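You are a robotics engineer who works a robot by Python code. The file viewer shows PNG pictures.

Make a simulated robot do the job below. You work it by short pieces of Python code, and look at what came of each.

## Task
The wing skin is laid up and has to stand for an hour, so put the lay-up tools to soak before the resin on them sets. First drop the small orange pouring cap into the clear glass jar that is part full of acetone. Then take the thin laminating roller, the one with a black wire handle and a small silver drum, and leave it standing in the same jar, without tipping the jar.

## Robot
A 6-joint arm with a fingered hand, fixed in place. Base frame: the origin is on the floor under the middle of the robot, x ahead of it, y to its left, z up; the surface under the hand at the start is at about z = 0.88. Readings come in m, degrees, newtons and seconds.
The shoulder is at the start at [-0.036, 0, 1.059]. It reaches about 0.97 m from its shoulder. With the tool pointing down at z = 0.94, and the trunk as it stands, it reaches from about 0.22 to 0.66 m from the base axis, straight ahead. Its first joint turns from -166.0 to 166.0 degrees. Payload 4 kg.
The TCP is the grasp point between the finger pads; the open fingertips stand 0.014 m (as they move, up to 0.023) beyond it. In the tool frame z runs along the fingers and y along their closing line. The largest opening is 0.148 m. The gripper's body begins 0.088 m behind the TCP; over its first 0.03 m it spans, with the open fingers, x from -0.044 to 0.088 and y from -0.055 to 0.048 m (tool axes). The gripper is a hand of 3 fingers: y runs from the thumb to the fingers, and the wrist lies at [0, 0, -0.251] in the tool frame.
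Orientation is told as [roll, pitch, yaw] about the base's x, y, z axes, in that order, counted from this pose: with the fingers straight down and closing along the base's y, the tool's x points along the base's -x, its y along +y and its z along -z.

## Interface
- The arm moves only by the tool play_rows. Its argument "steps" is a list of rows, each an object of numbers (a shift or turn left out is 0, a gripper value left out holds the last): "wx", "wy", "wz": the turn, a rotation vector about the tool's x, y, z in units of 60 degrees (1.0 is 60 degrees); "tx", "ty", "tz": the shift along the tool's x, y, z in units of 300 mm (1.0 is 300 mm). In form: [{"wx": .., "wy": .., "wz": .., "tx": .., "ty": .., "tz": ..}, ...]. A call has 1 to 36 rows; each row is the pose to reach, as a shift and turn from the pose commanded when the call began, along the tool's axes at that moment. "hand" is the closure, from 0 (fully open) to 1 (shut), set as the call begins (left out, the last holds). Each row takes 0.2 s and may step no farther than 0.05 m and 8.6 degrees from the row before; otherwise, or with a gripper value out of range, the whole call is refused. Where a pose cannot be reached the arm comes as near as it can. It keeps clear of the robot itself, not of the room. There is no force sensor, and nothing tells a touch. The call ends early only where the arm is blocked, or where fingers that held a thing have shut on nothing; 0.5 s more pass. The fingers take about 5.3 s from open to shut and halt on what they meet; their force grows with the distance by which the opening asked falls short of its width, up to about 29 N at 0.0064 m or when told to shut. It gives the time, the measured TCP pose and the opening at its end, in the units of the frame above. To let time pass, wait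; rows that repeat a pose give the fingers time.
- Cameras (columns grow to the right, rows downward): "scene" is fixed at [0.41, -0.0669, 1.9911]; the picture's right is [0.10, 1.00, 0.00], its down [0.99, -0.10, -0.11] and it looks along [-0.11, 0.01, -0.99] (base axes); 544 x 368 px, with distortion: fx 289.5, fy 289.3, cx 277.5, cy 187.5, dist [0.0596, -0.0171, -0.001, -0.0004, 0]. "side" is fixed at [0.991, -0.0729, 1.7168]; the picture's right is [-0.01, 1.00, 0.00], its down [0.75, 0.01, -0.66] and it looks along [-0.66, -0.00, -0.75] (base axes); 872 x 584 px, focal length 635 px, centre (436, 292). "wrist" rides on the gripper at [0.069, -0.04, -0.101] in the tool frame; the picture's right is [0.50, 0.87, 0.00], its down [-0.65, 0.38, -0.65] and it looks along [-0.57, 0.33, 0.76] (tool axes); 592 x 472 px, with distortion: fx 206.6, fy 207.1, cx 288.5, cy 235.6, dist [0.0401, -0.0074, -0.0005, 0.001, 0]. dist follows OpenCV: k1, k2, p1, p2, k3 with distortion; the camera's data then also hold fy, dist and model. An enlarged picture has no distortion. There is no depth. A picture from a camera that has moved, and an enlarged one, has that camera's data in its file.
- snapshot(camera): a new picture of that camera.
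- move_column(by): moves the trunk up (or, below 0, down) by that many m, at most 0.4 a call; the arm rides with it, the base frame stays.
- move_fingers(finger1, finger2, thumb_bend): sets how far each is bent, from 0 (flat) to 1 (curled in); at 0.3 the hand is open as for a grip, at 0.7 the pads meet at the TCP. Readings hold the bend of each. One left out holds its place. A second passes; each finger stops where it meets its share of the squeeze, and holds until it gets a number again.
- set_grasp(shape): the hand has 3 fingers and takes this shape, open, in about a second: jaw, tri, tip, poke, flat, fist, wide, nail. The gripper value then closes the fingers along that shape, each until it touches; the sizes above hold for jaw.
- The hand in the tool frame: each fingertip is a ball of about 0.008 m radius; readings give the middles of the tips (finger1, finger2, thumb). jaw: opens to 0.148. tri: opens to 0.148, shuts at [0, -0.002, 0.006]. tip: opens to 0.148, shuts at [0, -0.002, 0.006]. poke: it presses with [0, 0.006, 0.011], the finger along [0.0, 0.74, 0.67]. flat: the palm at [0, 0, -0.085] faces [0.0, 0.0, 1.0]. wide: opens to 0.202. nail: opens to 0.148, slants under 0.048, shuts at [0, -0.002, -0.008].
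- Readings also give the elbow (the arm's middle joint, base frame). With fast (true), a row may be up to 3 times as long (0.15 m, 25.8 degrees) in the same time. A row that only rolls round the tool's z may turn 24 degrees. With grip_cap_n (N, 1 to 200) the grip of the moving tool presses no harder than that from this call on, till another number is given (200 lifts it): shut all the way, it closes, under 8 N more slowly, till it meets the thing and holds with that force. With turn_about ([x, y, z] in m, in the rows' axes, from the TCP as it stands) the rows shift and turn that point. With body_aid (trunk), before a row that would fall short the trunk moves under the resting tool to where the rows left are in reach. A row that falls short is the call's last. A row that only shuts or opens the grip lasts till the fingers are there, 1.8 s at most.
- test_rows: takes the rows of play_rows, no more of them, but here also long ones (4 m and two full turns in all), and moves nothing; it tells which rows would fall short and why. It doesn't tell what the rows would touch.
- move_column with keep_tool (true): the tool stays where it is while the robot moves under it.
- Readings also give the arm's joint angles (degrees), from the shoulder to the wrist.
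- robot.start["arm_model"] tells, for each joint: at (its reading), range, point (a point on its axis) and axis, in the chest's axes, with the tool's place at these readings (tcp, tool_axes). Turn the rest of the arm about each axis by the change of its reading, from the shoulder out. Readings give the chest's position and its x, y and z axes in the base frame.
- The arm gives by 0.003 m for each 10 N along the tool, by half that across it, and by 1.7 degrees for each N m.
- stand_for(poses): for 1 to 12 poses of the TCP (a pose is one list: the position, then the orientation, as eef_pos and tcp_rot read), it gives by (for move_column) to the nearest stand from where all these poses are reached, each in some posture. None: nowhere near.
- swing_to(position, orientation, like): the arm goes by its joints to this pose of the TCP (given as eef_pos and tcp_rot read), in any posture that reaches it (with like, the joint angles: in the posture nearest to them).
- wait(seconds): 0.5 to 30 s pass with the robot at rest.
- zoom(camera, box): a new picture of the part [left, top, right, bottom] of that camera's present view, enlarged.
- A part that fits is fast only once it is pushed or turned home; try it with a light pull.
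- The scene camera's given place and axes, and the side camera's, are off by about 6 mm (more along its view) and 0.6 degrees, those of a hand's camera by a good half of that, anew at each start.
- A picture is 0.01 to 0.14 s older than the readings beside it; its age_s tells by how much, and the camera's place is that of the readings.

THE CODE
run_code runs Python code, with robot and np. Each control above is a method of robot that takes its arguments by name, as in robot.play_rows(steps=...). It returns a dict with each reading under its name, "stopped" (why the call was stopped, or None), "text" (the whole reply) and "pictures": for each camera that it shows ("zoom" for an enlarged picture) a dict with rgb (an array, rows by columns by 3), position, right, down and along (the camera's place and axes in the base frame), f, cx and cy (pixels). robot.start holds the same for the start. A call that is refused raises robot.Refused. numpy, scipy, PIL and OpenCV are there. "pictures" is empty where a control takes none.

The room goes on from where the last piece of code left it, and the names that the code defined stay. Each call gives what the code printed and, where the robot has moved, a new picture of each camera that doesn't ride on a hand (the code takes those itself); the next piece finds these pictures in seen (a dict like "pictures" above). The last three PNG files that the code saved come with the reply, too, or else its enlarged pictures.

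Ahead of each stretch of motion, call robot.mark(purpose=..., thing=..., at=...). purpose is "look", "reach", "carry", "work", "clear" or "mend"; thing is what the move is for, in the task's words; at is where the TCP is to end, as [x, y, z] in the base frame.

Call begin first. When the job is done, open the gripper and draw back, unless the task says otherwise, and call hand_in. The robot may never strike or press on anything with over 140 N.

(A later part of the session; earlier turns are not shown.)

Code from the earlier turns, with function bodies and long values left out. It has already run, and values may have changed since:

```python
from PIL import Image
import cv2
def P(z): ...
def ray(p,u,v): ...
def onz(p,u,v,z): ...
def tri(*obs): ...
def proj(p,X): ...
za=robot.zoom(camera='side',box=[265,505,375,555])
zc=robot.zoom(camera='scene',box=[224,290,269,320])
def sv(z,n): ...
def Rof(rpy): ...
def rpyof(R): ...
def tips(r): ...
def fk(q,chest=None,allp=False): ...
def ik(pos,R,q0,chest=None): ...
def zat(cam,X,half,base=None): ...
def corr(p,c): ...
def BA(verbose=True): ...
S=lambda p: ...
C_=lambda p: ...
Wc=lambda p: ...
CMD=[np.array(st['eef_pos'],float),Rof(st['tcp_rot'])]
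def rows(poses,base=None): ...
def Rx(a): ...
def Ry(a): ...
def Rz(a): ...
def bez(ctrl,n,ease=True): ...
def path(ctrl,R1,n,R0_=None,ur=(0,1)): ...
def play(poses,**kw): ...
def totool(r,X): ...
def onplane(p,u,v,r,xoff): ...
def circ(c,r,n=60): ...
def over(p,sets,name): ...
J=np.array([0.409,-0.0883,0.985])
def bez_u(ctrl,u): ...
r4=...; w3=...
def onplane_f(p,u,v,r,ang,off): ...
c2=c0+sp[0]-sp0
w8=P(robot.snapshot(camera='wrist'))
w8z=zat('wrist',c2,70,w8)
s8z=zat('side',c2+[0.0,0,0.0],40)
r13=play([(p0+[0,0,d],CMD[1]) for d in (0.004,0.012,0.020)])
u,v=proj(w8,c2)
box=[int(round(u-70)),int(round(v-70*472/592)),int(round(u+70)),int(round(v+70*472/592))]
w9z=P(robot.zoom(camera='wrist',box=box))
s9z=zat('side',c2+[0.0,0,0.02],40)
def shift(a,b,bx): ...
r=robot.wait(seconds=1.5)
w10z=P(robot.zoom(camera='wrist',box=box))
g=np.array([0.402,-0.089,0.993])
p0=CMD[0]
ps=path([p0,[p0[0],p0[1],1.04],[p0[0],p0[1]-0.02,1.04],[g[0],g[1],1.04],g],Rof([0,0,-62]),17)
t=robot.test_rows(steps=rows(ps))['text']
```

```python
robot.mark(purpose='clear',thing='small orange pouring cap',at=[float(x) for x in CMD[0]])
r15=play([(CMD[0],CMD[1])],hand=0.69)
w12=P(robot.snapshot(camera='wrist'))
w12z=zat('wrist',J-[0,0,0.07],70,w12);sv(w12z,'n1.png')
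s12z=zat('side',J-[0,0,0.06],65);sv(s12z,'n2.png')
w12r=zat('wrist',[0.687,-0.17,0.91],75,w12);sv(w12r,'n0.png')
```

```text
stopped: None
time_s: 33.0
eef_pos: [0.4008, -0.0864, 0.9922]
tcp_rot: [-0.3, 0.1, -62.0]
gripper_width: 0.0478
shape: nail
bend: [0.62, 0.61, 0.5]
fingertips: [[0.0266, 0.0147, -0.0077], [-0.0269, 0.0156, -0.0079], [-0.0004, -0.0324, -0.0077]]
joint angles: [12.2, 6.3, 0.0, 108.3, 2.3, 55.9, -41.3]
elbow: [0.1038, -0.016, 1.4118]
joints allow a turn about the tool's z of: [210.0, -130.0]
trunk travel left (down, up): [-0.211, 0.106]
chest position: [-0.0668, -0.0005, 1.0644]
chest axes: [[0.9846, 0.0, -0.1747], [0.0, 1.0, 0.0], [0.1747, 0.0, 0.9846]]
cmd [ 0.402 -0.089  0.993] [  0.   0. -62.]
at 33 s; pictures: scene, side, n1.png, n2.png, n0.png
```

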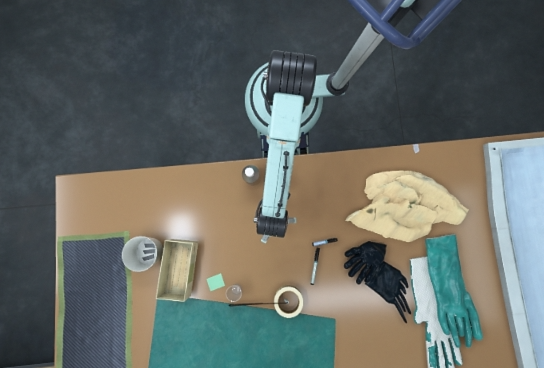

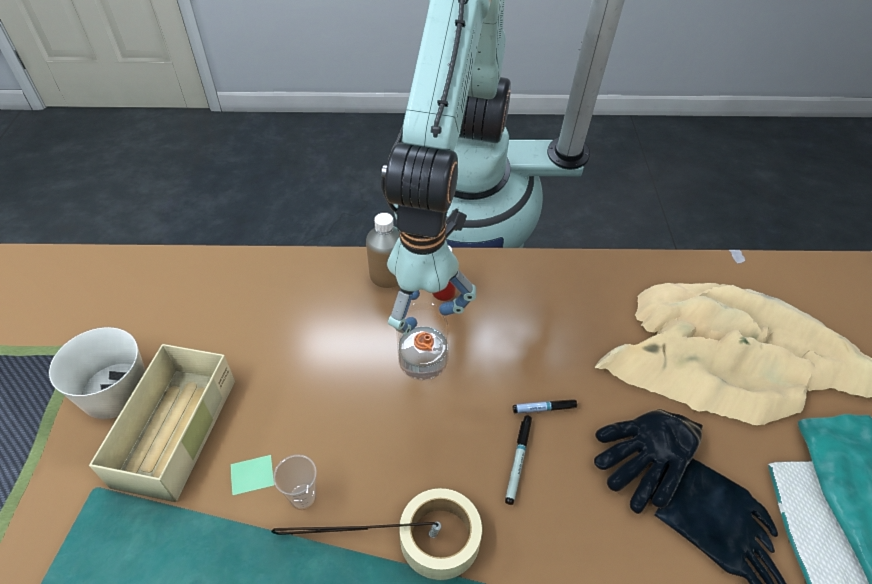

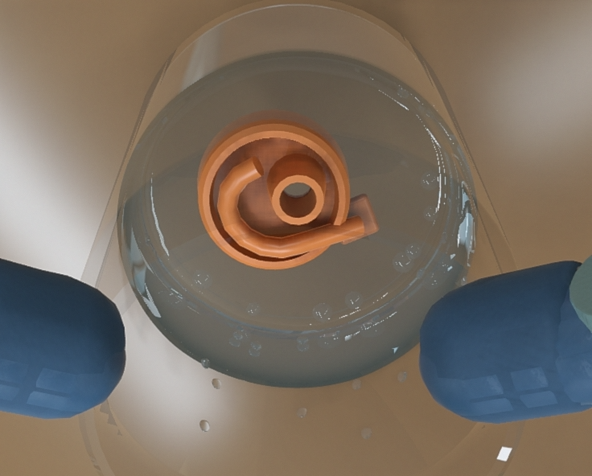

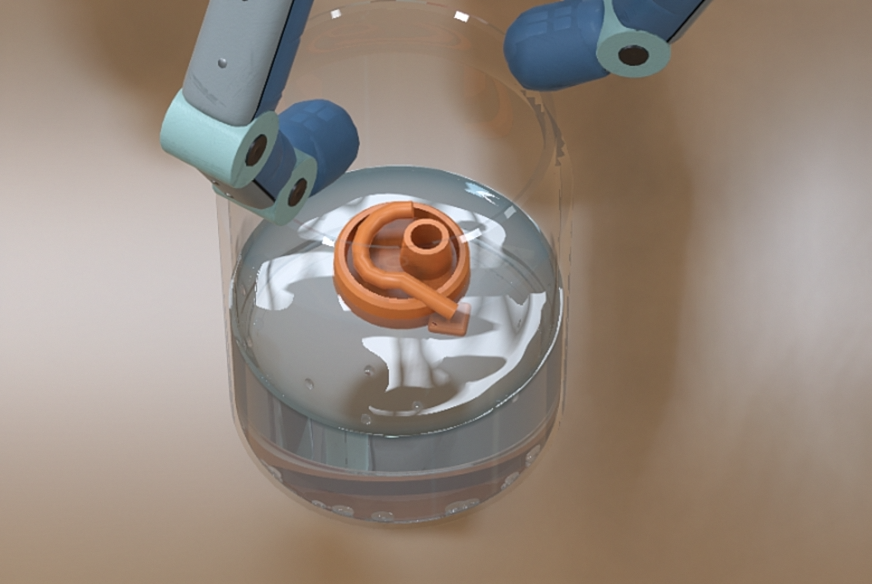

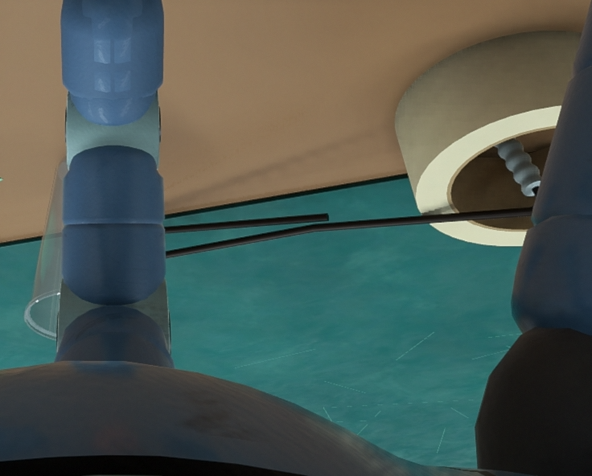

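```python
def onx(p,u,v,x):
    o,d=ray(p,u,v);return o+d*(x-o[0])/d[0]
for uv in ((168,229),(328,217),(170,253),(316,227),(530,212)): print(uv,onx(Wc(w12r),*uv,0.6878))
print('weld',tri((S(za),817,283),(C_(zc),468,167),(Wc(w12r),328,217)))
print('PIP',onplane(Wc(w3),186,220,r4,0.0095),'DIP',onplane(Wc(w3),251,208,r4,0.0095))
print('wire dia',np.linalg.norm(onz(S(za),300,272,0.9)-onz(S(za),300,291,0.9)))
for y in (-0.243,-0.2):
  for rx in (8,4,0):
    for lean in (0,3,6,9,12,15):
        R=Rx(rx)@Ry(-lean)@Rof([0,0,-30])
        tp=np.array([0.687,y,0.897])-R[:,2]*0.005
        t=robot.test_rows(steps=rows([(tp,R)]))['text'].split('\n')[0]
        print(y,rx,lean,t[:150])
```

```text
(168, 229) [ 0.6878 -0.237   0.8875]
(328, 217) [ 0.6878 -0.1534  0.9046]
(170, 253) [ 0.6878 -0.2365  0.9001]
(316, 227) [ 0.6878 -0.1599  0.9076]
(530, 212) [ 0.6878 -0.0705  0.9258]
weld (array([ 0.6879, -0.1538,  0.9048]), [array([ 0.0004,  0.0001, -0.0001]), array([-0.0004,  0.0003, -0.0001]), array([ 0.    , -0.0004,  0.0003])])
PIP [ 0.0095 -0.0472 -0.0383] DIP [ 0.0095 -0.0244 -0.0126]
wire dia 0.0031154162552866683
-0.243 8 0 would fall short: row 1 (row 1: the arm is stretched; short by 0.057 m and 6.0 degrees; no clear posture reaches the last pose from here; it does with
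-0.243 8 3 would fall short: row 1 (row 1: the arm is stretched; short by 0.046 m and 4.0 degrees; no clear posture reaches the last pose from here; it does with
-0.243 8 6 would fall short: row 1 (row 1: the arm is stretched; short by 0.034 m and 3.0 degrees; the last pose is in reach with the trunk moved by 0.1 m; with 
-0.243 8 9 would fall short: row 1 (row 1: the arm is stretched; short by 0.02 m and 2.0 degrees; the last pose is in reach with the trunk moved by 0.1 m; with b
-0.243 8 12 would fall short: row 1 (row 1: the arm is stretched; short by 0.007 m and 1.0 degrees; the last pose is in reach with the trunk moved by 0.05 m; with
-0.243 8 15 every row is in reach
-0.243 4 0 would fall short: row 1 (row 1: the arm is stretched; short by 0.052 m and 5.0 degrees; no clear posture reaches the last pose from here; it does with
-0.243 4 3 would fall short: row 1 (row 1: the arm is stretched; short by 0.04 m and 4.0 degrees; no clear posture reaches the last pose from here; it does with 
-0.243 4 6 would fall short: row 1 (row 1: the arm is stretched; short by 0.028 m and 3.0 degrees; the last pose is in reach with the trunk moved by 0.1 m; with 
-0.243 4 9 would fall short: row 1 (row 1: the arm is stretched; short by 0.014 m and 1.0 degrees; the last pose is in reach with the trunk moved by 0.05 m; with
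-0.243 4 12 every row is in reach
-0.243 4 15 every row is in reach
-0.243 0 0 would fall short: row 1 (row 1: the arm is stretched; short by 0.048 m and 4.0 degrees; no clear posture reaches the last pose from here; it does with
-0.243 0 3 would fall short: row 1 (row 1: the arm is stretched; short by 0.036 m and 3.0 degrees; the last pose is in reach with the trunk moved by 0.1 m; with 
-0.243 0 6 would fall short: row 1 (row 1: the arm is stretched; short by 0.022 m and 2.0 degrees; the last pose is in reach with the trunk moved by 0.1 m; with 
-0.243 0 9 would fall short: row 1 (row 1: the arm is stretched; short by 0.008 m and 1.0 degrees; the last pose is in reach with the trunk moved by 0.05 m; with
-0.243 0 12 every row is in reach
-0.243 0 15 every row is in reach
-0.2 8 0 would fall short: row 1 (row 1: the arm is stretched; short by 0.043 m and 4.0 degrees; no clear posture reaches the last pose from here; it does with
-0.2 8 3 would fall short: row 1 (row 1: the arm is stretched; short by 0.031 m and 3.0 degrees; the last pose is in reach with the trunk moved by 0.1 m; with 
-0.2 8 6 would fall short: row 1 (row 1: the arm is stretched; short by 0.018 m and 2.0 degrees; the last pose is in reach with the trunk moved by 0.1 m; with 
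-0.2 8 9 would fall short: row 1 (row 1: the arm is stretched; short by 0.004 m and 0.0 degrees; the last pose is in reach with the trunk moved by 0.05 m; with
-0.2 8 12 every row is in reach
-0.2 8 15 every row is in reach
-0.2 4 0 would fall short: row 1 (row 1: the arm is stretched; short by 0.039 m and 4.0 degrees; no clear posture reaches the last pose from here; it does with
-0.2 4 3 would fall short: row 1 (row 1: the arm is stretched; short by 0.026 m and 3.0 degrees; the last pose is in reach with the trunk moved by 0.1 m; with 
-0.2 4 6 would fall short: row 1 (row 1: the arm is stretched; short by 0.012 m and 1.0 degrees; the last pose is in reach with the trunk moved by 0.05 m; with
-0.2 4 9 every row is in reach
-0.2 4 12 every row is in reach
-0.2 4 15 every row is in reach
-0.2 0 0 would fall short: row 1 (row 1: the arm is stretched; short by 0.035 m and 3.0 degrees; the last pose is in reach with the trunk moved by 0.1 m; with 
-0.2 0 3 would fall short: row 1 (row 1: the arm is stretched; short by 0.021 m and 2.0 degrees; the last pose is in reach with the trunk moved by 0.1 m; with 
-0.2 0 6 would fall short: row 1 (row 1: the arm is stretched; short by 0.007 m and 1.0 degrees; the last pose is in reach with the trunk moved by 0.05 m; with
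-0.2 0 9 every row is in reach
-0.2 0 12 every row is in reach
-0.2 0 15 every row is in reach
at 34 s; pictures: scene, side
```

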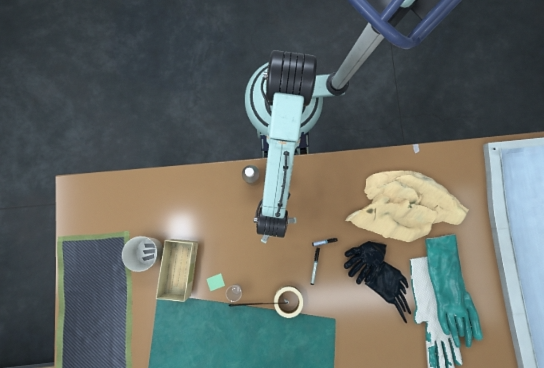

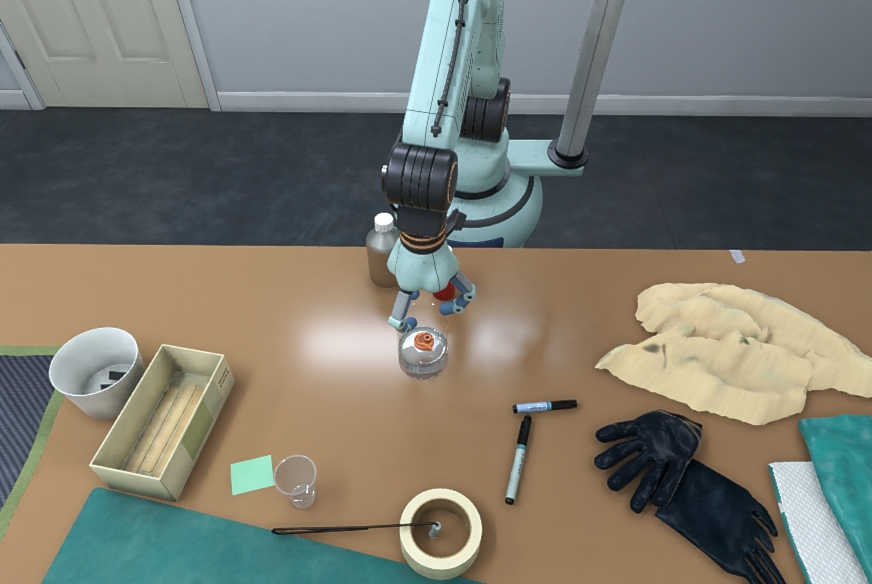

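```python
RT=[0.008,0.014,0.022,0.036,0.082]
def fj(r):
    pip=[np.interp(r,RT,[0.043,0.0485,0.055,0.062,0.0653]),np.interp(r,RT,[-0.035,-0.038,-0.041,-0.045,-0.048])]
    dip=[np.interp(r,RT,[0.020,0.0255,0.0343,0.045,0.077]),np.interp(r,RT,[-0.012,-0.013,-0.014,-0.016,-0.017])]
    return np.array([0.036,-0.09]),np.array(pip),np.array(dip),np.array([r,0.0055])
def hand_sph(r):
    b,pip,dip,tip=fj(r);out=[]
    for ang in (30,150,270):
        e=np.array([np.cos(np.radians(ang)),np.sin(np.radians(ang)),0])
        for A,B,ra,rb in ((b,pip,0.0105,0.0105),(pip,dip,0.0095,0.009),(dip,tip,0.0085,0.008)):
            for t in np.linspace(0,1,9):
                q=A+(B-A)*t;out.append(np.r_[e*q[0]+[0,0,q[1]],ra+(rb-ra)*t])
        out.append(np.r_[e*pip[0]+[0,0,pip[1]],0.012]);out.append(np.r_[e*dip[0]+[0,0,dip[1]],0.0105])
    out.append([0,0,-0.135,0.055]);out.append([0.069,-0.04,-0.112,0.028])
    for z in (-0.17,-0.21,-0.25): out.append([0,0,z,0.05])
    return np.array(out)
def segd(q,a,b):
    a=np.array(a);b=np.array(b);t=np.clip((q-a)@(b-a)/((b-a)@(b-a)),0,1);return np.linalg.norm(q-a-t[:,None]*(b-a),axis=1)
def rev_d(X,c,prof):
    q=np.c_[np.linalg.norm(X[:,:2]-c[:2],axis=1),X[:,2]]
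    return np.min([segd(q,prof[i],prof[i+1]) for i in range(len(prof)-1)],axis=0)
CUP=np.array([0.6349,-0.2484]);cupprof=[(0.017,0.88),(0.026,0.946),(0.0275,0.948),(0,0.948)]
jarprof=[(0.039,0.88),(0.039,0.965),(0.0345,0.975),(0.0345,0.984)]
def clr(p,R,r,c,prof):
    H=hand_sph(r);X=H[:,:3]@R.T+p
    return (rev_d(X,c,prof)-H[:,3]).min(),(X[:,2]-H[:,3]).min()-0.88
def mid(y): return np.array([0.6875,y,0.901+(y+0.2)*0.146])
for name,yaw,lone in (('B',-90,270),('A',-30,150)):
  for lean in (6,9,12):
    for rx in (8,4):
      out=[]
      for y in ((-0.19,-0.195,-0.2,-0.205,-0.21) if name=='B' else (-0.236,-0.24,-0.244,-0.248)):
        R=Rx(rx)@Ry(-lean)@Rof([0,0,yaw]);e=np.array([np.cos(np.radians(lone)),np.sin(np.radians(lone)),0])
        p=mid(y)-R@(e*0.003+[0,0,0.005])
        c=min(clr(p+[0,0,h],R,r,CUP,cupprof)[0] for r in (0.022,0.010) for h in (0,0.01,0.02,0.03,0.04))
        out.append((y,round(c*1000,1),round(clr(p,R,0.022,CUP,cupprof)[1]*1000,1)))
      print(name,lean,rx,[(a,float(b),float(c)) for a,b,c in out])
sj=zat('side',J-[0,0,0.06],65);sv(sj,'n2.png')
```

```text
B 6 8 [(-0.19, 13.8, 12.0), (-0.195, 8.8, 11.3), (-0.2, 3.7, 10.5), (-0.205, -1.3, 9.8), (-0.21, -6.3, 9.1)]
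B 6 4 [(-0.19, 16.6, 12.0), (-0.195, 11.6, 11.3), (-0.2, 6.5, 10.5), (-0.205, 1.5, 9.8), (-0.21, -3.5, 9.1)]
B 9 8 [(-0.19, 13.9, 11.0), (-0.195, 8.8, 10.3), (-0.2, 3.8, 9.6), (-0.205, -1.2, 8.8), (-0.21, -6.2, 8.1)]
B 9 4 [(-0.19, 16.7, 11.0), (-0.195, 11.7, 10.3), (-0.2, 6.7, 9.5), (-0.205, 1.7, 8.8), (-0.21, -3.1, 8.1)]
B 12 8 [(-0.19, 13.9, 10.1), (-0.195, 8.9, 9.3), (-0.2, 3.9, 8.6), (-0.205, -1.0, 7.9), (-0.21, -5.7, 7.1)]
B 12 4 [(-0.19, 17.1, 10.0), (-0.195, 12.2, 9.3), (-0.2, 7.3, 8.6), (-0.205, 2.3, 7.8), (-0.21, -2.7, 7.1)]
A 6 8 [(-0.236, -1.8, 3.2), (-0.24, 0.5, 2.6), (-0.244, 2.5, 2.0), (-0.248, -0.3, 1.4)]
A 6 4 [(-0.236, -2.0, 4.5), (-0.24, 0.1, 3.9), (-0.244, 2.1, 3.3), (-0.248, 2.6, 2.7)]
A 9 8 [(-0.236, -2.6, 2.4), (-0.24, -0.2, 1.9), (-0.244, 1.5, 1.3), (-0.248, -1.9, 0.7)]
A 9 4 [(-0.236, -4.0, 3.7), (-0.24, -0.9, 3.2), (-0.244, 1.3, 2.6), (-0.248, 1.0, 2.0)]
A 12 8 [(-0.236, -3.1, 1.7), (-0.24, -0.6, 1.1), (-0.244, 0.2, 0.6), (-0.248, -3.0, -0.0)]
A 12 4 [(-0.236, -6.0, 3.0), (-0.24, -2.5, 2.4), (-0.244, 0.6, 1.9), (-0.248, -0.9, 1.3)]
at 34 s; pictures: n2.png
```

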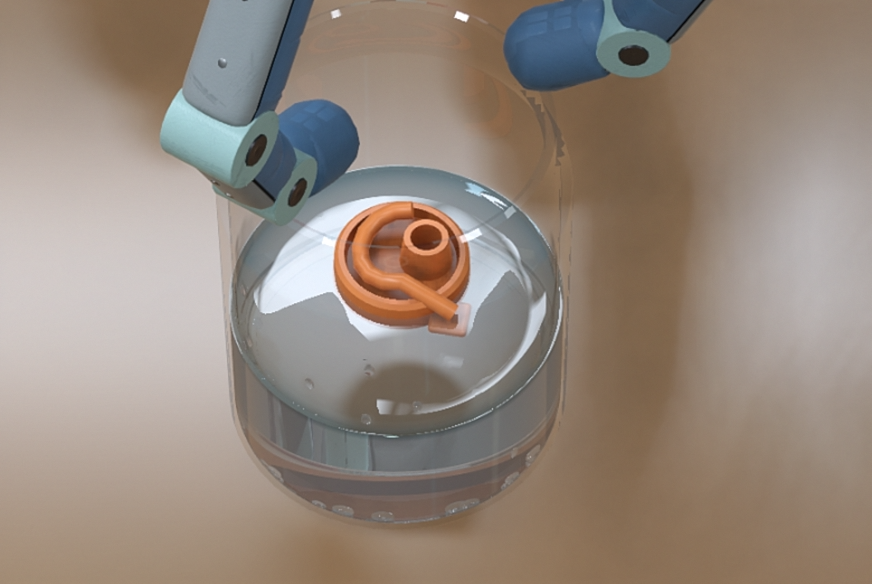

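```python
from scipy.optimize import minimize
def poly(pts,rad,n=10):
    pts=np.array(pts,float);return np.array([np.r_[a+(b-a)*t,rad] for a,b in zip(pts[:-1],pts[1:]) for t in np.linspace(0,1,n)])
X0=0.6878
ROL=np.vstack([poly([(X0,-0.153,0.9055),(X0,-0.237,0.889),(X0,-0.272,0.8835),(X0,-0.278,0.892),(X0,-0.274,0.898),(X0,-0.16,0.909),(X0,-0.115,0.9185),(X0,-0.0695,0.928),(X0,-0.0655,0.923)],0.0018),
               poly([(X0,-0.066,0.918),(X0,-0.0707,0.890)],0.006)])
Rg0=Rx(8.3)@Rof([0,0,-90]);pg0=mid(-0.2)-Rg0@np.array([0,-0.003,0.005])
ROLt=np.c_[(ROL[:,:3]-pg0)@Rg0,ROL[:,3]]
print(ROLt[[0,29,49,79,89,99]])
def Rfin(phi,th,psi): return Rz(phi+90)@Rx(-90+th)@Rof([0,0,-90])@Rz(psi)
innerprof=[(0.035,0.884),(0.0372,0.888),(0.0372,0.962),(0.033,0.973),(0.033,0.985)]
def ev(p,R,ROLt=ROLt,rs=(0.0105,0.019)):
    X=ROLt[:,:3]@R.T+p
    low=(X[:,2]-ROLt[:,3]).min()
    rr=np.linalg.norm(X[:,:2]-J[:2],axis=1);ins=X[:,2]<0.987
    wall=(np.interp(X[:,2],[q[1] for q in innerprof],[q[0] for q in innerprof])-rr-ROLt[:,3])[ins].min() if ins.any() else 1
    c=min(clr(p,R,r,J,jarprof)[0] for r in rs)-0.0015
    return low,wall,c,clr(p,R,0.02,J,jarprof)[1]
for th in (-5,0,5,10,15):
  for psi in (0,10,15,20,25):
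    R=Rfin(-90,th,psi);z=0.887-((ROLt[:,:3]@R.T)[:,2]-ROLt[:,3]).min()
    best=None
    for dx in np.arange(-0.05,0.04,0.004):
        for dy in np.arange(-0.03,0.05,0.004):
            p=np.array([J[0]+dx,J[1]+dy,z])
            X=ROLt[:,:3]@R.T+p;rr=np.linalg.norm(X[:,:2]-J[:2],axis=1);ins=X[:,2]<0.987
            if (np.interp(X[:,2],[q[1] for q in innerprof],[q[0] for q in innerprof])-rr-ROLt[:,3])[ins].min()<0.003: continue
            e=ev(p,R)
            if best is None or e[2]>best[0][2]: best=(e,dx,dy,z)
    if best: print(th,psi,np.array(best[0]),np.array(best[1:]))
```

```text
Traceback (most recent call last):
  File "code31", line 10, in <module>
    print(ROLt[[0,29,49,79,89,99]])
          ~~~~^^^^^^^^^^^^^^^^^^^^
IndexError: index 99 is out of bounds for axis 0 with size 90
at 34 s; pictures: none, as the robot has not moved
```

```python
print(ROLt[[0,29,49,69,79,80,89]])
def Rfin(phi,th,psi): return Rz(phi+90)@Rx(-90+th)@Rof([0,0,-90])@Rz(psi)
print(Rfin(-90,10,15))
innerprof=[(0.035,0.884),(0.0372,0.888),(0.0372,0.962),(0.033,0.973),(0.033,0.985)]
def wallc(p,R,M):
    X=M[:,:3]@R.T+p
    rr=np.linalg.norm(X[:,:2]-J[:2],axis=1);ins=X[:,2]-M[:,3]<0.987
    return (np.interp(X[:,2],[q[1] for q in innerprof],[q[0] for q in innerprof])-rr-M[:,3])[ins].min() if ins.any() else 1
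def ev(p,R,M,rs=(0.0105,0.019)):
    X=M[:,:3]@R.T+p
    return (X[:,2]-M[:,3]).min(),wallc(p,R,M),min(clr(p,R,r,J,jarprof)[0] for r in rs)-0.0015,clr(p,R,0.02,J,jarprof)[1]
import functools
hand_sph=functools.lru_cache(None)(hand_sph)
for th in (-5,0,5,10,15):
  for psi in (0,10,15,20,25):
    R=Rfin(-90,th,psi);z=0.887-((ROLt[:,:3]@R.T)[:,2]-ROLt[:,3]).min()
    best=None
    for dx in np.arange(-0.05,0.04,0.003):
        for dy in np.arange(-0.03,0.05,0.003):
            p=np.array([J[0]+dx,J[1]+dy,z])
            if wallc(p,R,ROLt)<0.003: continue
            e=ev(p,R,ROLt)
            if best is None or e[2]>best[0][2]: best=(e,dx,dy,z)
    if best: print(th,psi,np.array(best[0]),np.array(best[1:]))
```

```text
[[ 0.0472 -0.0027  0.0073  0.0018]
 [-0.0785 -0.0027  0.0026  0.0018]
 [ 0.0407 -0.0027  0.0029  0.0018]
 [ 0.133  -0.0027 -0.0029  0.0018]
 [ 0.1363 -0.0027  0.0026  0.0018]
 [ 0.1351 -0.0027  0.0075  0.006 ]
 [ 0.1264 -0.0027  0.0346  0.006 ]]
[[ 0.2588  0.9659  0.    ]
 [ 0.1677 -0.0449 -0.9848]
 [-0.9513  0.2549 -0.1736]]
-5 0 [0.887  0.0041 0.0109 0.0404] [0.016  0.03   1.0269]
-5 10 [0.887  0.0045 0.0093 0.0329] [-0.002   0.033   1.0253]
-5 15 [0.887  0.0032 0.0077 0.0285] [-0.011  0.033  1.023]
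-5 20 [0.887  0.0037 0.0045 0.0237] [-0.02    0.03    1.0197]
-5 25 [0.887  0.0042 0.0015 0.0185] [-0.032   0.027   1.0154]
0 0 [0.887  0.0034 0.0121 0.0511] [0.025  0.018  1.0281]
0 10 [0.887  0.003  0.0083 0.0436] [-0.008   0.027   1.0265]
0 15 [0.887  0.0033 0.0072 0.0391] [-0.02    0.027   1.0241]
0 20 [0.887  0.0037 0.0053 0.0343] [-0.029   0.024   1.0208]
0 25 [0.887  0.004  0.0028 0.0291] [-0.035   0.021   1.0165]
5 0 [0.887  0.003  0.0107 0.0612] [0.025  0.009  1.0282]
5 10 [0.887  0.0031 0.0071 0.0538] [-0.02    0.018   1.0266]
5 15 [0.887  0.0031 0.0068 0.0494] [-0.029   0.018   1.0243]
5 20 [0.887  0.0045 0.0046 0.0445] [-0.032  0.015  1.021]
5 25 [0.887  0.0048 0.0021 0.0393] [-0.038   0.012   1.0167]
10 0 [0.887  0.0034 0.0091 0.0708] [ 0.025  -0.003   1.0273]
10 10 [0.887  0.0038 0.0053 0.0634] [-0.002  -0.      1.0257]
10 15 [0.887  0.0036 0.0045 0.0591] [-0.026   0.006   1.0235]
10 20 [0.887  0.0037 0.0038 0.0543] [-0.035   0.006   1.0202]
10 25 [0.887  0.003  0.0005 0.0492] [-0.032 -0.     1.016]
15 0 [0.887  0.0039 0.008  0.0797] [ 0.025  -0.015   1.0254]
15 10 [0.887  0.0036 0.0042 0.0725] [-0.005  -0.009   1.0239]
15 15 [0.887  0.0035 0.0022 0.0682] [-0.011  -0.012   1.0216]
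15 20 [0.887  0.004  0.0008 0.0636] [-0.032  -0.006   1.0184]
15 25 [ 0.887   0.0037 -0.0014  0.0585] [-0.035  -0.009   1.0143]
at 34 s; pictures: none, as the robot has not moved
```

```python
Rg=Rx(7)@Ry(-13)@Rof([0,0,-90])
pg=mid(-0.2)-Rg@np.array([0,-0.004,0.005]);print(pg)
pre=pg+[-0.004,0.004,0.04]
a=np.array([0.425,-0.097,1.035])
ps1=path([CMD[0],CMD[0]+[0,0,0.03],a],Rof([0,0,-65]),5)
ps2=path([a,[0.52,-0.13,1.06],pre+[-0.02,0.015,0.08],pre],Rg,21,R0_=ps1[-1][1],ur=(0,0.75))
t=robot.test_rows(steps=rows(ps1+ps2+[(pg,Rg)]))['text'];print(t)
print([round(float(clr(p,R,max(0.022,0.082-0.014*0.2*(i-1)),CUP,cupprof)[0]),3) for i,(p,R) in enumerate(ps2)])
print(np.array([p for p,_ in ps2]))
q=r15['joint angles']
for p,R in ps2[::4]+[(pg,Rg)]:
    q,e=ik(p,R,q);print(q.round(0),round(e,2))
```

```text
[ 0.6903 -0.2007  0.9067]
every row is in reach
fingertips at the last pose, as now bent (base frame): [[0.703, -0.174, 0.921], [0.703, -0.228, 0.915], [0.657, -0.2, 0.907]]
[0.158, 0.157, 0.152, 0.146, 0.138, 0.128, 0.118, 0.106, 0.095, 0.084, 0.074, 0.065, 0.056, 0.048, 0.04, 0.036, 0.026, 0.022, 0.017, 0.015, 0.014]
[[ 0.4269 -0.0977  1.0355]
 [ 0.4324 -0.0996  1.0368]
 [ 0.4411 -0.1026  1.0386]
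 [ 0.4528 -0.1067  1.0405]
 [ 0.467  -0.1117  1.0421]
 [ 0.4834 -0.1174  1.043 ]
 [ 0.5015 -0.1238  1.0431]
 [ 0.5209 -0.1307  1.042 ]
 [ 0.5412 -0.138   1.0396]
 [ 0.5619 -0.1455  1.0358]
 [ 0.5824 -0.1531  1.0306]
 [ 0.6023 -0.1605  1.024 ]
 [ 0.6211 -0.1677  1.0158]
 [ 0.6381 -0.1744  1.0063]
 [ 0.653  -0.1805  0.9957]
 [ 0.6651 -0.1857  0.9844]
 [ 0.6742 -0.1899  0.9731]
 [ 0.6803 -0.1931  0.9627]
 [ 0.684  -0.1952  0.9543]
 [ 0.6858 -0.1963  0.9487]
 [ 0.6863 -0.1967  0.9467]]
[ 13.   7.   0.  99.   3.  64. -39.] 0.0
[ 15.  12.   0.  91.   5.  65. -37.] 0.0
[ 17.  22.   0.  75.  10.  68. -32.] 0.0
[ 19.  36.   0.  57.  14.  69. -24.] 0.0
[ 20.  50.   0.  36.  15.  74. -21.] 0.0
[ 20.  56.   0.  29.  15.  76. -21.] 0.0
[ 20.  59.   0.  30.  15.  72. -22.] 0.0
at 34 s; pictures: scene, side
```

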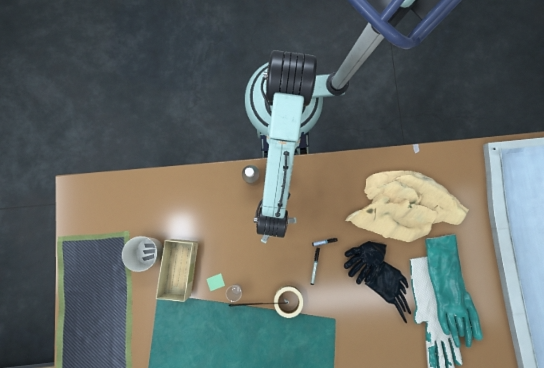

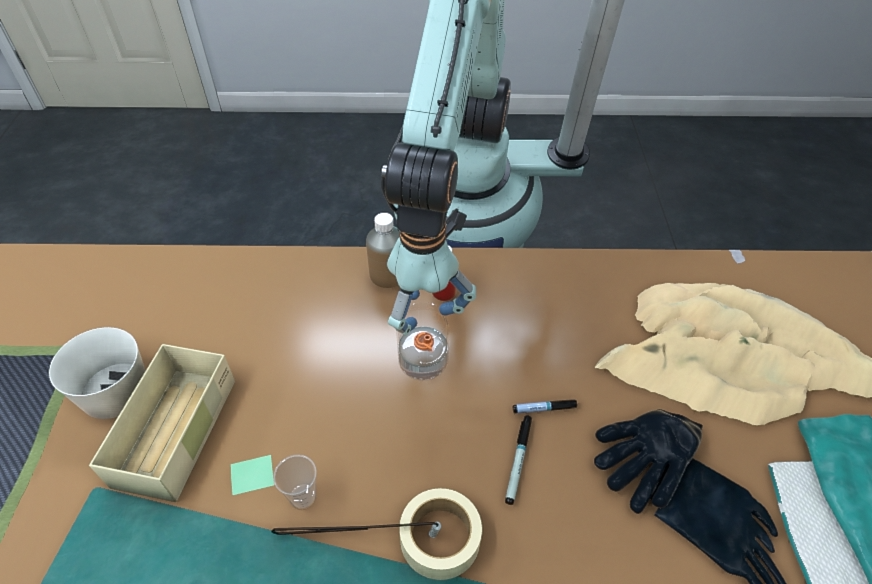

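```python
robot.mark(purpose='clear',thing='small orange pouring cap',at=[float(x) for x in a])
r=play(ps1)
robot.mark(purpose='reach',thing='thin laminating roller',at=[float(x) for x in pg])
r=robot.set_grasp(shape='jaw')
r16=play(ps2,hand=0.80,grip_cap_n=16);print(tips(r16))
w13=P(robot.snapshot(camera='wrist'));sv(w13,'n0.png')
w13z=zat('wrist',[0.675,-0.21,0.915],110,w13);over(Wc(w13z),[ROL[:,:3],circ([*CUP,0.948],0.0275)],'n1.png')
s13z=zat('side',[0.68,-0.21,0.94],100);over(S(s13z),[ROL[:,:3],tips(r16)],'n2.png')
```

```text
stopped: None
time_s: 35.0
eef_pos: [0.4254, -0.0961, 1.0343]
tcp_rot: [-0.3, 0.0, -64.6]
gripper_width: 0.0478
shape: nail
bend: [0.62, 0.61, 0.5]
fingertips: [[0.0266, 0.0147, -0.0077], [-0.0269, 0.0156, -0.0079], [-0.0004, -0.0324, -0.0077]]
joint angles: [12.9, 7.2, 0.0, 99.4, 2.3, 63.8, -39.0]
elbow: [0.1077, -0.0193, 1.4058]
joints allow a turn about the tool's z of: [210.0, -130.0]
trunk travel left (down, up): [-0.211, 0.106]
chest position: [-0.0667, -0.0005, 1.0645]
chest axes: [[0.9846, 0.0, -0.1749], [0.0, 1.0, 0.0], [0.1749, 0.0, 0.9846]]
cmd [ 0.425 -0.097  1.035] [  0.   0. -65.]
stopped: None
time_s: 40.4
eef_pos: [0.6863, -0.1955, 0.9473]
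tcp_rot: [13.0, 7.1, -89.9]
gripper_width: 0.0289
shape: jaw
bend: [0.62, 0.62, 0.62]
fingertips: [[0.0191, 0.0105, 0.0064], [-0.0198, 0.0109, 0.0065], [0.0002, -0.0222, 0.0063]]
joint angles: [19.6, 55.6, 0.0, 29.9, 14.6, 75.1, -20.8]
elbow: [0.3015, -0.1096, 1.1847]
joints allow a turn about the tool's z of: [190.0, -150.0]
trunk travel left (down, up): [-0.211, 0.106]
chest position: [-0.0668, -0.0005, 1.0644]
chest axes: [[0.9846, 0.0, -0.1747], [0.0, 1.0, 0.0], [0.1747, 0.0, 0.9846]]
cmd [ 0.6863 -0.1967  0.9467] [ 13.   7. -90.]
[[ 0.6979 -0.176   0.9458]
 [ 0.6984 -0.2146  0.941 ]
 [ 0.6661 -0.194   0.9363]]
at 40 s; pictures: scene, side, n0.png, n1.png, n2.png
```

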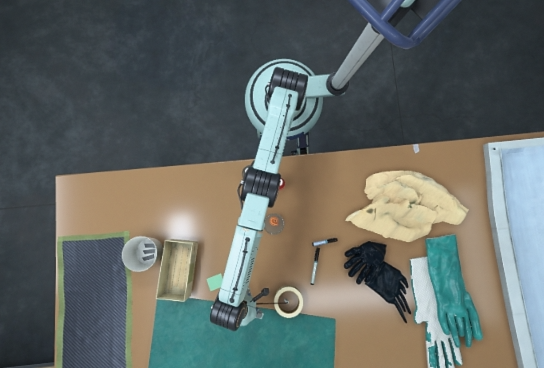

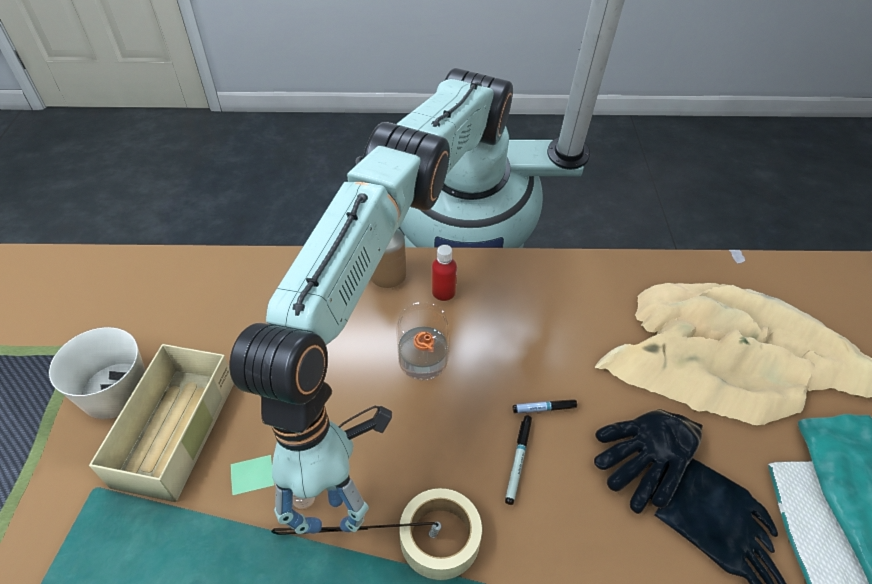

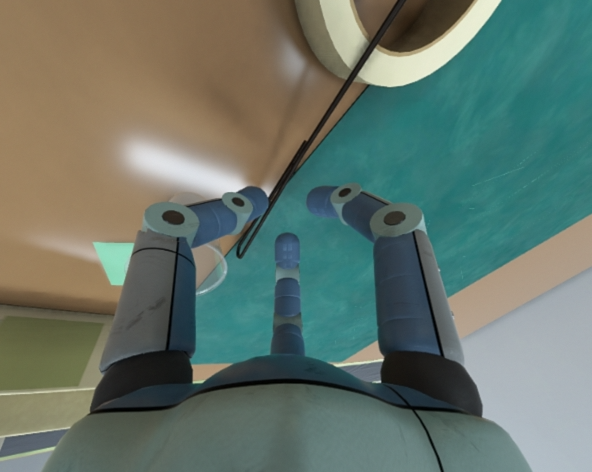

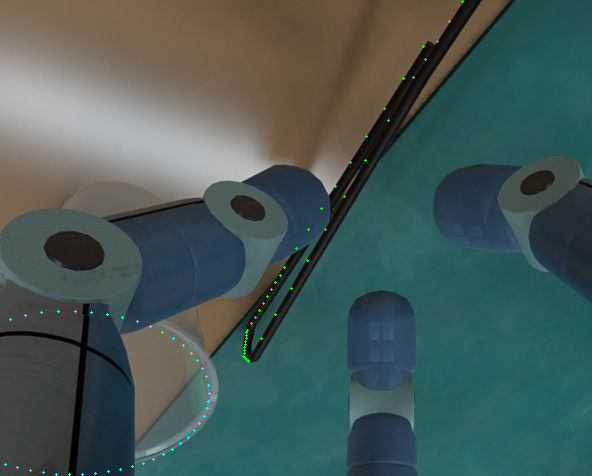

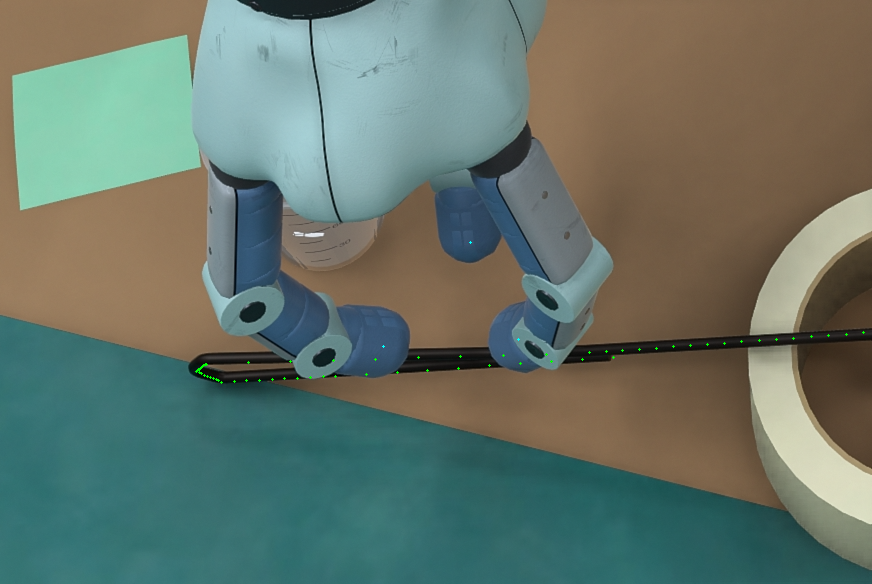

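```python
wa=P(robot.zoom(camera='wrist',box=[180,170,300,300]));wb=P(robot.zoom(camera='wrist',box=[240,110,360,206]))
over(Wc(wa),[circ([*CUP,0.948],0.0275)],'n0.png');sv(wb,'n1.png')
def plane(p,a,b):
    o,d1=ray(p,*a);_,d2=ray(p,*b);n=np.cross(d1,d2);n/=np.linalg.norm(n);return n,n@o
def line_at(pls,y):
    A=np.array([[n[0],n[2]] for n,_ in pls]);b=np.array([d-n[1]*y for n,d in pls]);x=np.linalg.lstsq(A,b,rcond=None)[0];return np.array([x[0],y,x[1]]),A@x-b
up=[plane(S(za),(90,286),(760,270)),plane(Wc(w13z),(258,354),(420,72))]
lw=[plane(S(za),(115,320),(817,282)),plane(Wc(w13z),(252,324),(428,43))]
for y in (-0.27,-0.21,-0.2,-0.19,-0.16): print(line_at(up,y)[0],line_at(lw,y)[0])
print('weld',tri((S(za),817,283),(Wc(w13z),428,43)))
```

```text
[ 0.6879 -0.27    0.9024] [ 0.6873 -0.27    0.8861]
[ 0.6878 -0.21    0.9072] [ 0.6877 -0.21    0.8967]
[ 0.6878 -0.2     0.908 ] [ 0.6877 -0.2     0.8985]
[ 0.6878 -0.19    0.9088] [ 0.6878 -0.19    0.9002]
[ 0.6877 -0.16    0.9111] [ 0.6879 -0.16    0.9055]
weld (array([ 0.6882, -0.1528,  0.9066]), [array([ 0.    ,  0.001 , -0.0001]), array([-0.    , -0.001 ,  0.0001])])
at 40 s; pictures: n0.png, n1.png
```

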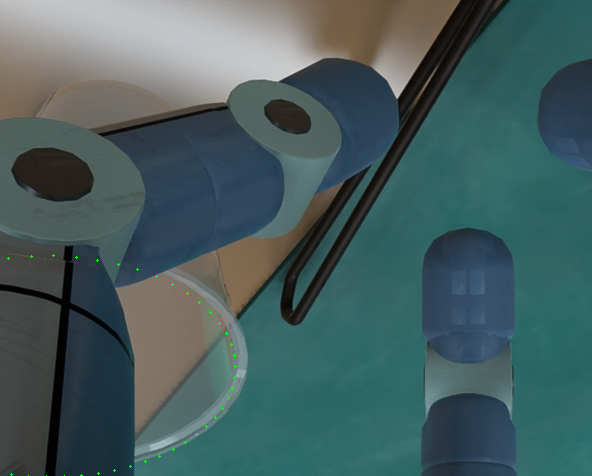

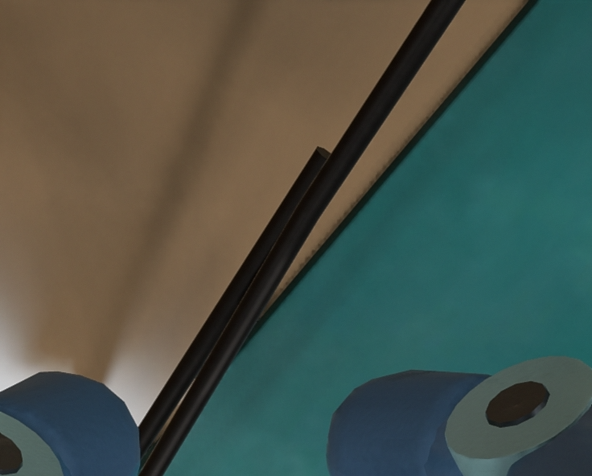

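```python
m=np.array([0.6878,-0.2003,0.9030])
pg=m-Rg@np.array([0,-0.0035,0.0040]);print(pg,clr(pg,Rg,0.022,CUP,cupprof))
robot.mark(purpose='reach',thing='thin laminating roller',at=[float(x) for x in pg])
ps=path([CMD[0],pg+[0.001,0.001,0.03],pg],Rg,7)
r17=play(ps);print(tips(r17))
w14=P(robot.snapshot(camera='wrist'))
w14z=zat('wrist',[0.675,-0.21,0.915],130,w14);sv(w14z,'n0.png')
if r17['stopped'] is None and np.linalg.norm(np.array(r17['eef_pos'])-pg)<0.003:
    r18=play([(pg,Rg)],hand=1.0,grip_cap_n=16);print(tips(r18))
    w15=P(robot.snapshot(camera='wrist'))
    w15z=zat('wrist',[0.675,-0.21,0.915],130,w15);sv(w15z,'n1.png')
s15z=zat('side',[0.68,-0.17,0.92],115);sv(s15z,'n2.png')
```

```text
[ 0.6903 -0.2009  0.9076] (np.float64(0.00494120015526882), np.float64(0.00941876450189616))
stopped: None
time_s: 42.2
eef_pos: [0.6904, -0.2003, 0.909]
tcp_rot: [13.1, 7.1, -89.9]
gripper_width: 0.0289
shape: jaw
bend: [0.62, 0.62, 0.62]
fingertips: [[0.0191, 0.0105, 0.0064], [-0.0198, 0.0109, 0.0065], [0.0002, -0.0222, 0.0063]]
joint angles: [19.7, 58.3, 0.0, 30.9, 15.0, 71.6, -21.9]
elbow: [0.3069, -0.1125, 1.1672]
joints allow a turn about the tool's z of: [190.0, -150.0]
trunk travel left (down, up): [-0.211, 0.106]
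chest position: [-0.0668, -0.0005, 1.0644]
chest axes: [[0.9846, 0.0, -0.1748], [0.0, 1.0, 0.0], [0.1748, 0.0, 0.9846]]
cmd [ 0.6903 -0.2009  0.9076] [ 13.   7. -90.]
[[ 0.702  -0.1808  0.9075]
 [ 0.7025 -0.2194  0.9027]
 [ 0.6702 -0.1988  0.8979]]
stopped: None
time_s: 44.0
eef_pos: [0.6902, -0.2003, 0.9089]
tcp_rot: [13.1, 7.1, -89.9]
gripper_width: 0.0017
shape: jaw
bend: [0.71, 0.71, 0.68]
fingertips: [[0.0058, 0.0034, 0.0062], [-0.006, 0.0037, 0.0046], [0.0009, -0.0094, 0.0055]]
joint angles: [19.7, 58.3, 0.0, 30.9, 15.0, 71.6, -21.9]
elbow: [0.3069, -0.1125, 1.1672]
joints allow a turn about the tool's z of: [190.0, -150.0]
trunk travel left (down, up): [-0.211, 0.106]
chest position: [-0.0668, -0.0005, 1.0644]
chest axes: [[0.9846, 0.0, -0.1747], [0.0, 1.0, 0.0], [0.1747, 0.0, 0.9846]]
cmd [ 0.6903 -0.2009  0.9076] [ 13.   7. -90.]
[[ 0.6949 -0.1939  0.9044]
 [ 0.6949 -0.2058  0.9045]
 [ 0.6823 -0.1985  0.9016]]
at 44 s; pictures: scene, side, n0.png, n1.png, n2.png
```

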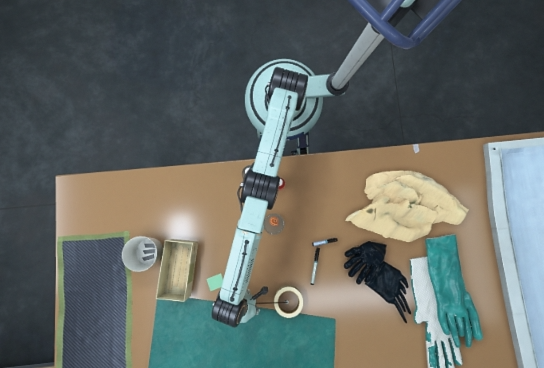

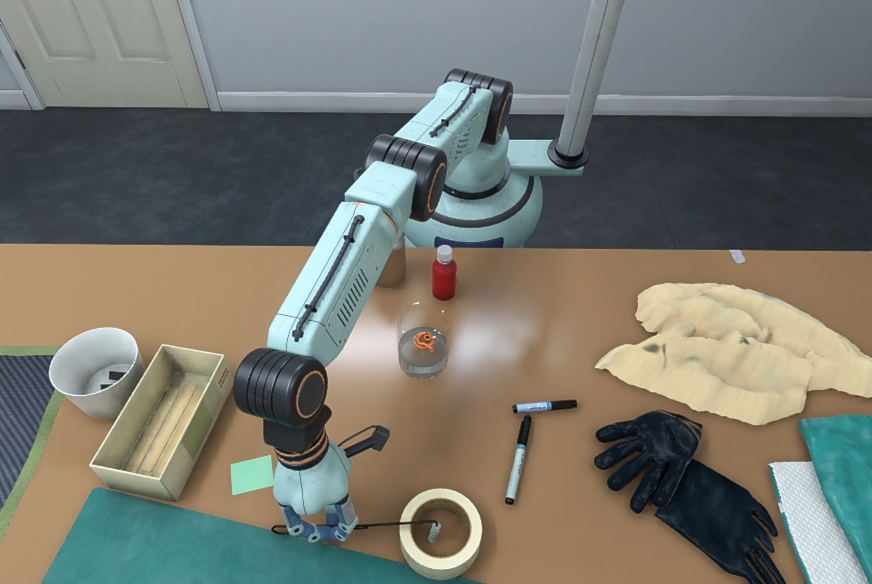

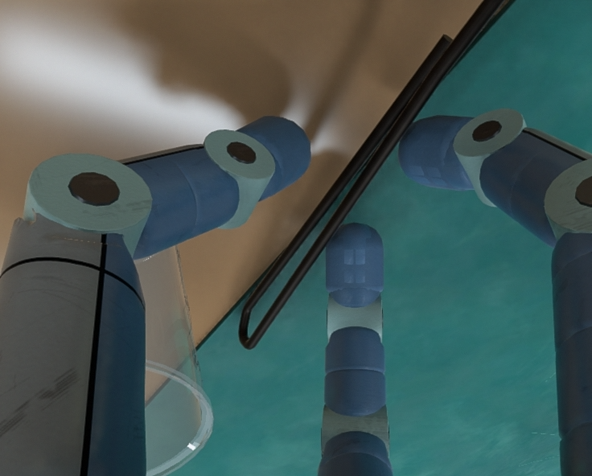

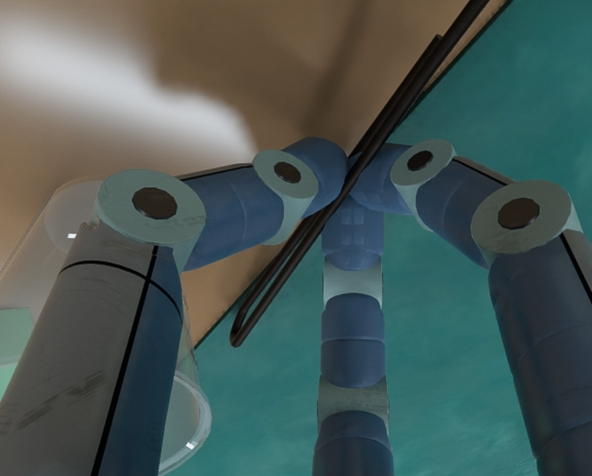

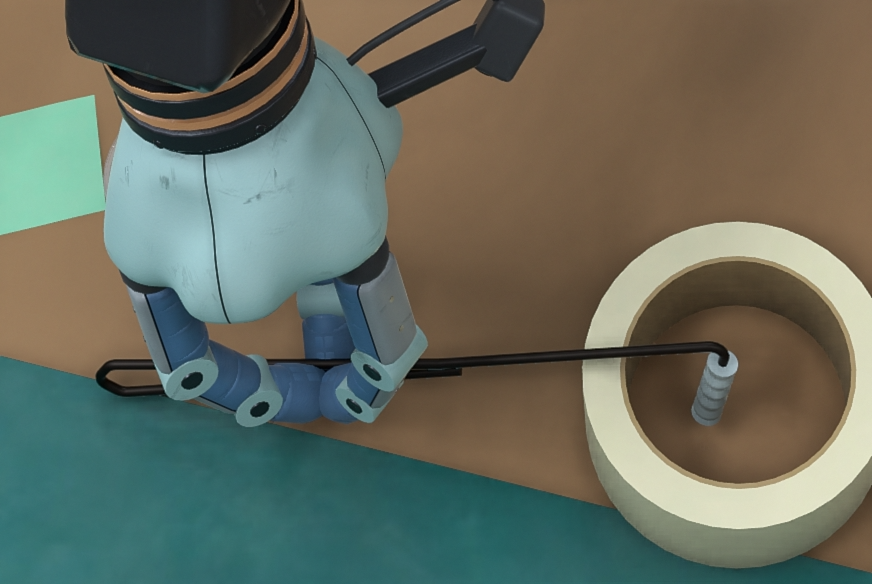

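```python
g=pg+[-0.006,0.002,0.055]
ps=path([pg,pg+[0,0,0.03],g],Rg,9)
t=robot.test_rows(steps=rows(ps))['text'];print(t)
u,v=proj(w15,[0.675,-0.21,0.915]);print(u,v)
if t.startswith('every'):
    robot.mark(purpose='carry',thing='thin laminating roller',at=[0.40,-0.075,1.027])
    r19=play(ps,hand=1.0,grip_cap_n=22)
    w16=P(robot.snapshot(camera='wrist'))
    Image.fromarray(np.hstack([w15['rgb'],w16['rgb']])).save('n0.png')
    s16z=zat('side',[0.68,-0.17,0.965],115);sv(s16z,'n1.png')
    c16z=zat('scene',[0.68,-0.15,0.965],50);sv(c16z,'n2.png')
```

```text
every row is in reach
fingertips at the last pose, as now bent (base frame): [[0.689, -0.192, 0.958], [0.688, -0.203, 0.958], [0.676, -0.197, 0.955]]
261.79599888469227 239.28916667008366
stopped: None
time_s: 46.1
eef_pos: [0.6831, -0.1959, 0.9627]
tcp_rot: [13.1, 7.0, -89.9]
gripper_width: 0.0017
shape: jaw
bend: [0.71, 0.71, 0.68]
fingertips: [[0.0041, 0.0029, 0.0065], [-0.006, 0.0037, 0.0046], [-0.0002, -0.0094, 0.004]]
joint angles: [19.9, 55.0, 0.0, 28.6, 14.6, 77.0, -20.6]
elbow: [0.2977, -0.1134, 1.186]
joints allow a turn about the tool's z of: [190.0, -150.0]
trunk travel left (down, up): [-0.211, 0.106]
chest position: [-0.0668, -0.0005, 1.0644]
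chest axes: [[0.9846, 0.0, -0.1747], [0.0, 1.0, 0.0], [0.1747, 0.0, 0.9846]]
cmd [ 0.6843 -0.1989  0.9626] [ 13.   7. -90.]
at 46 s; pictures: scene, side, n0.png, n1.png, n2.png
```

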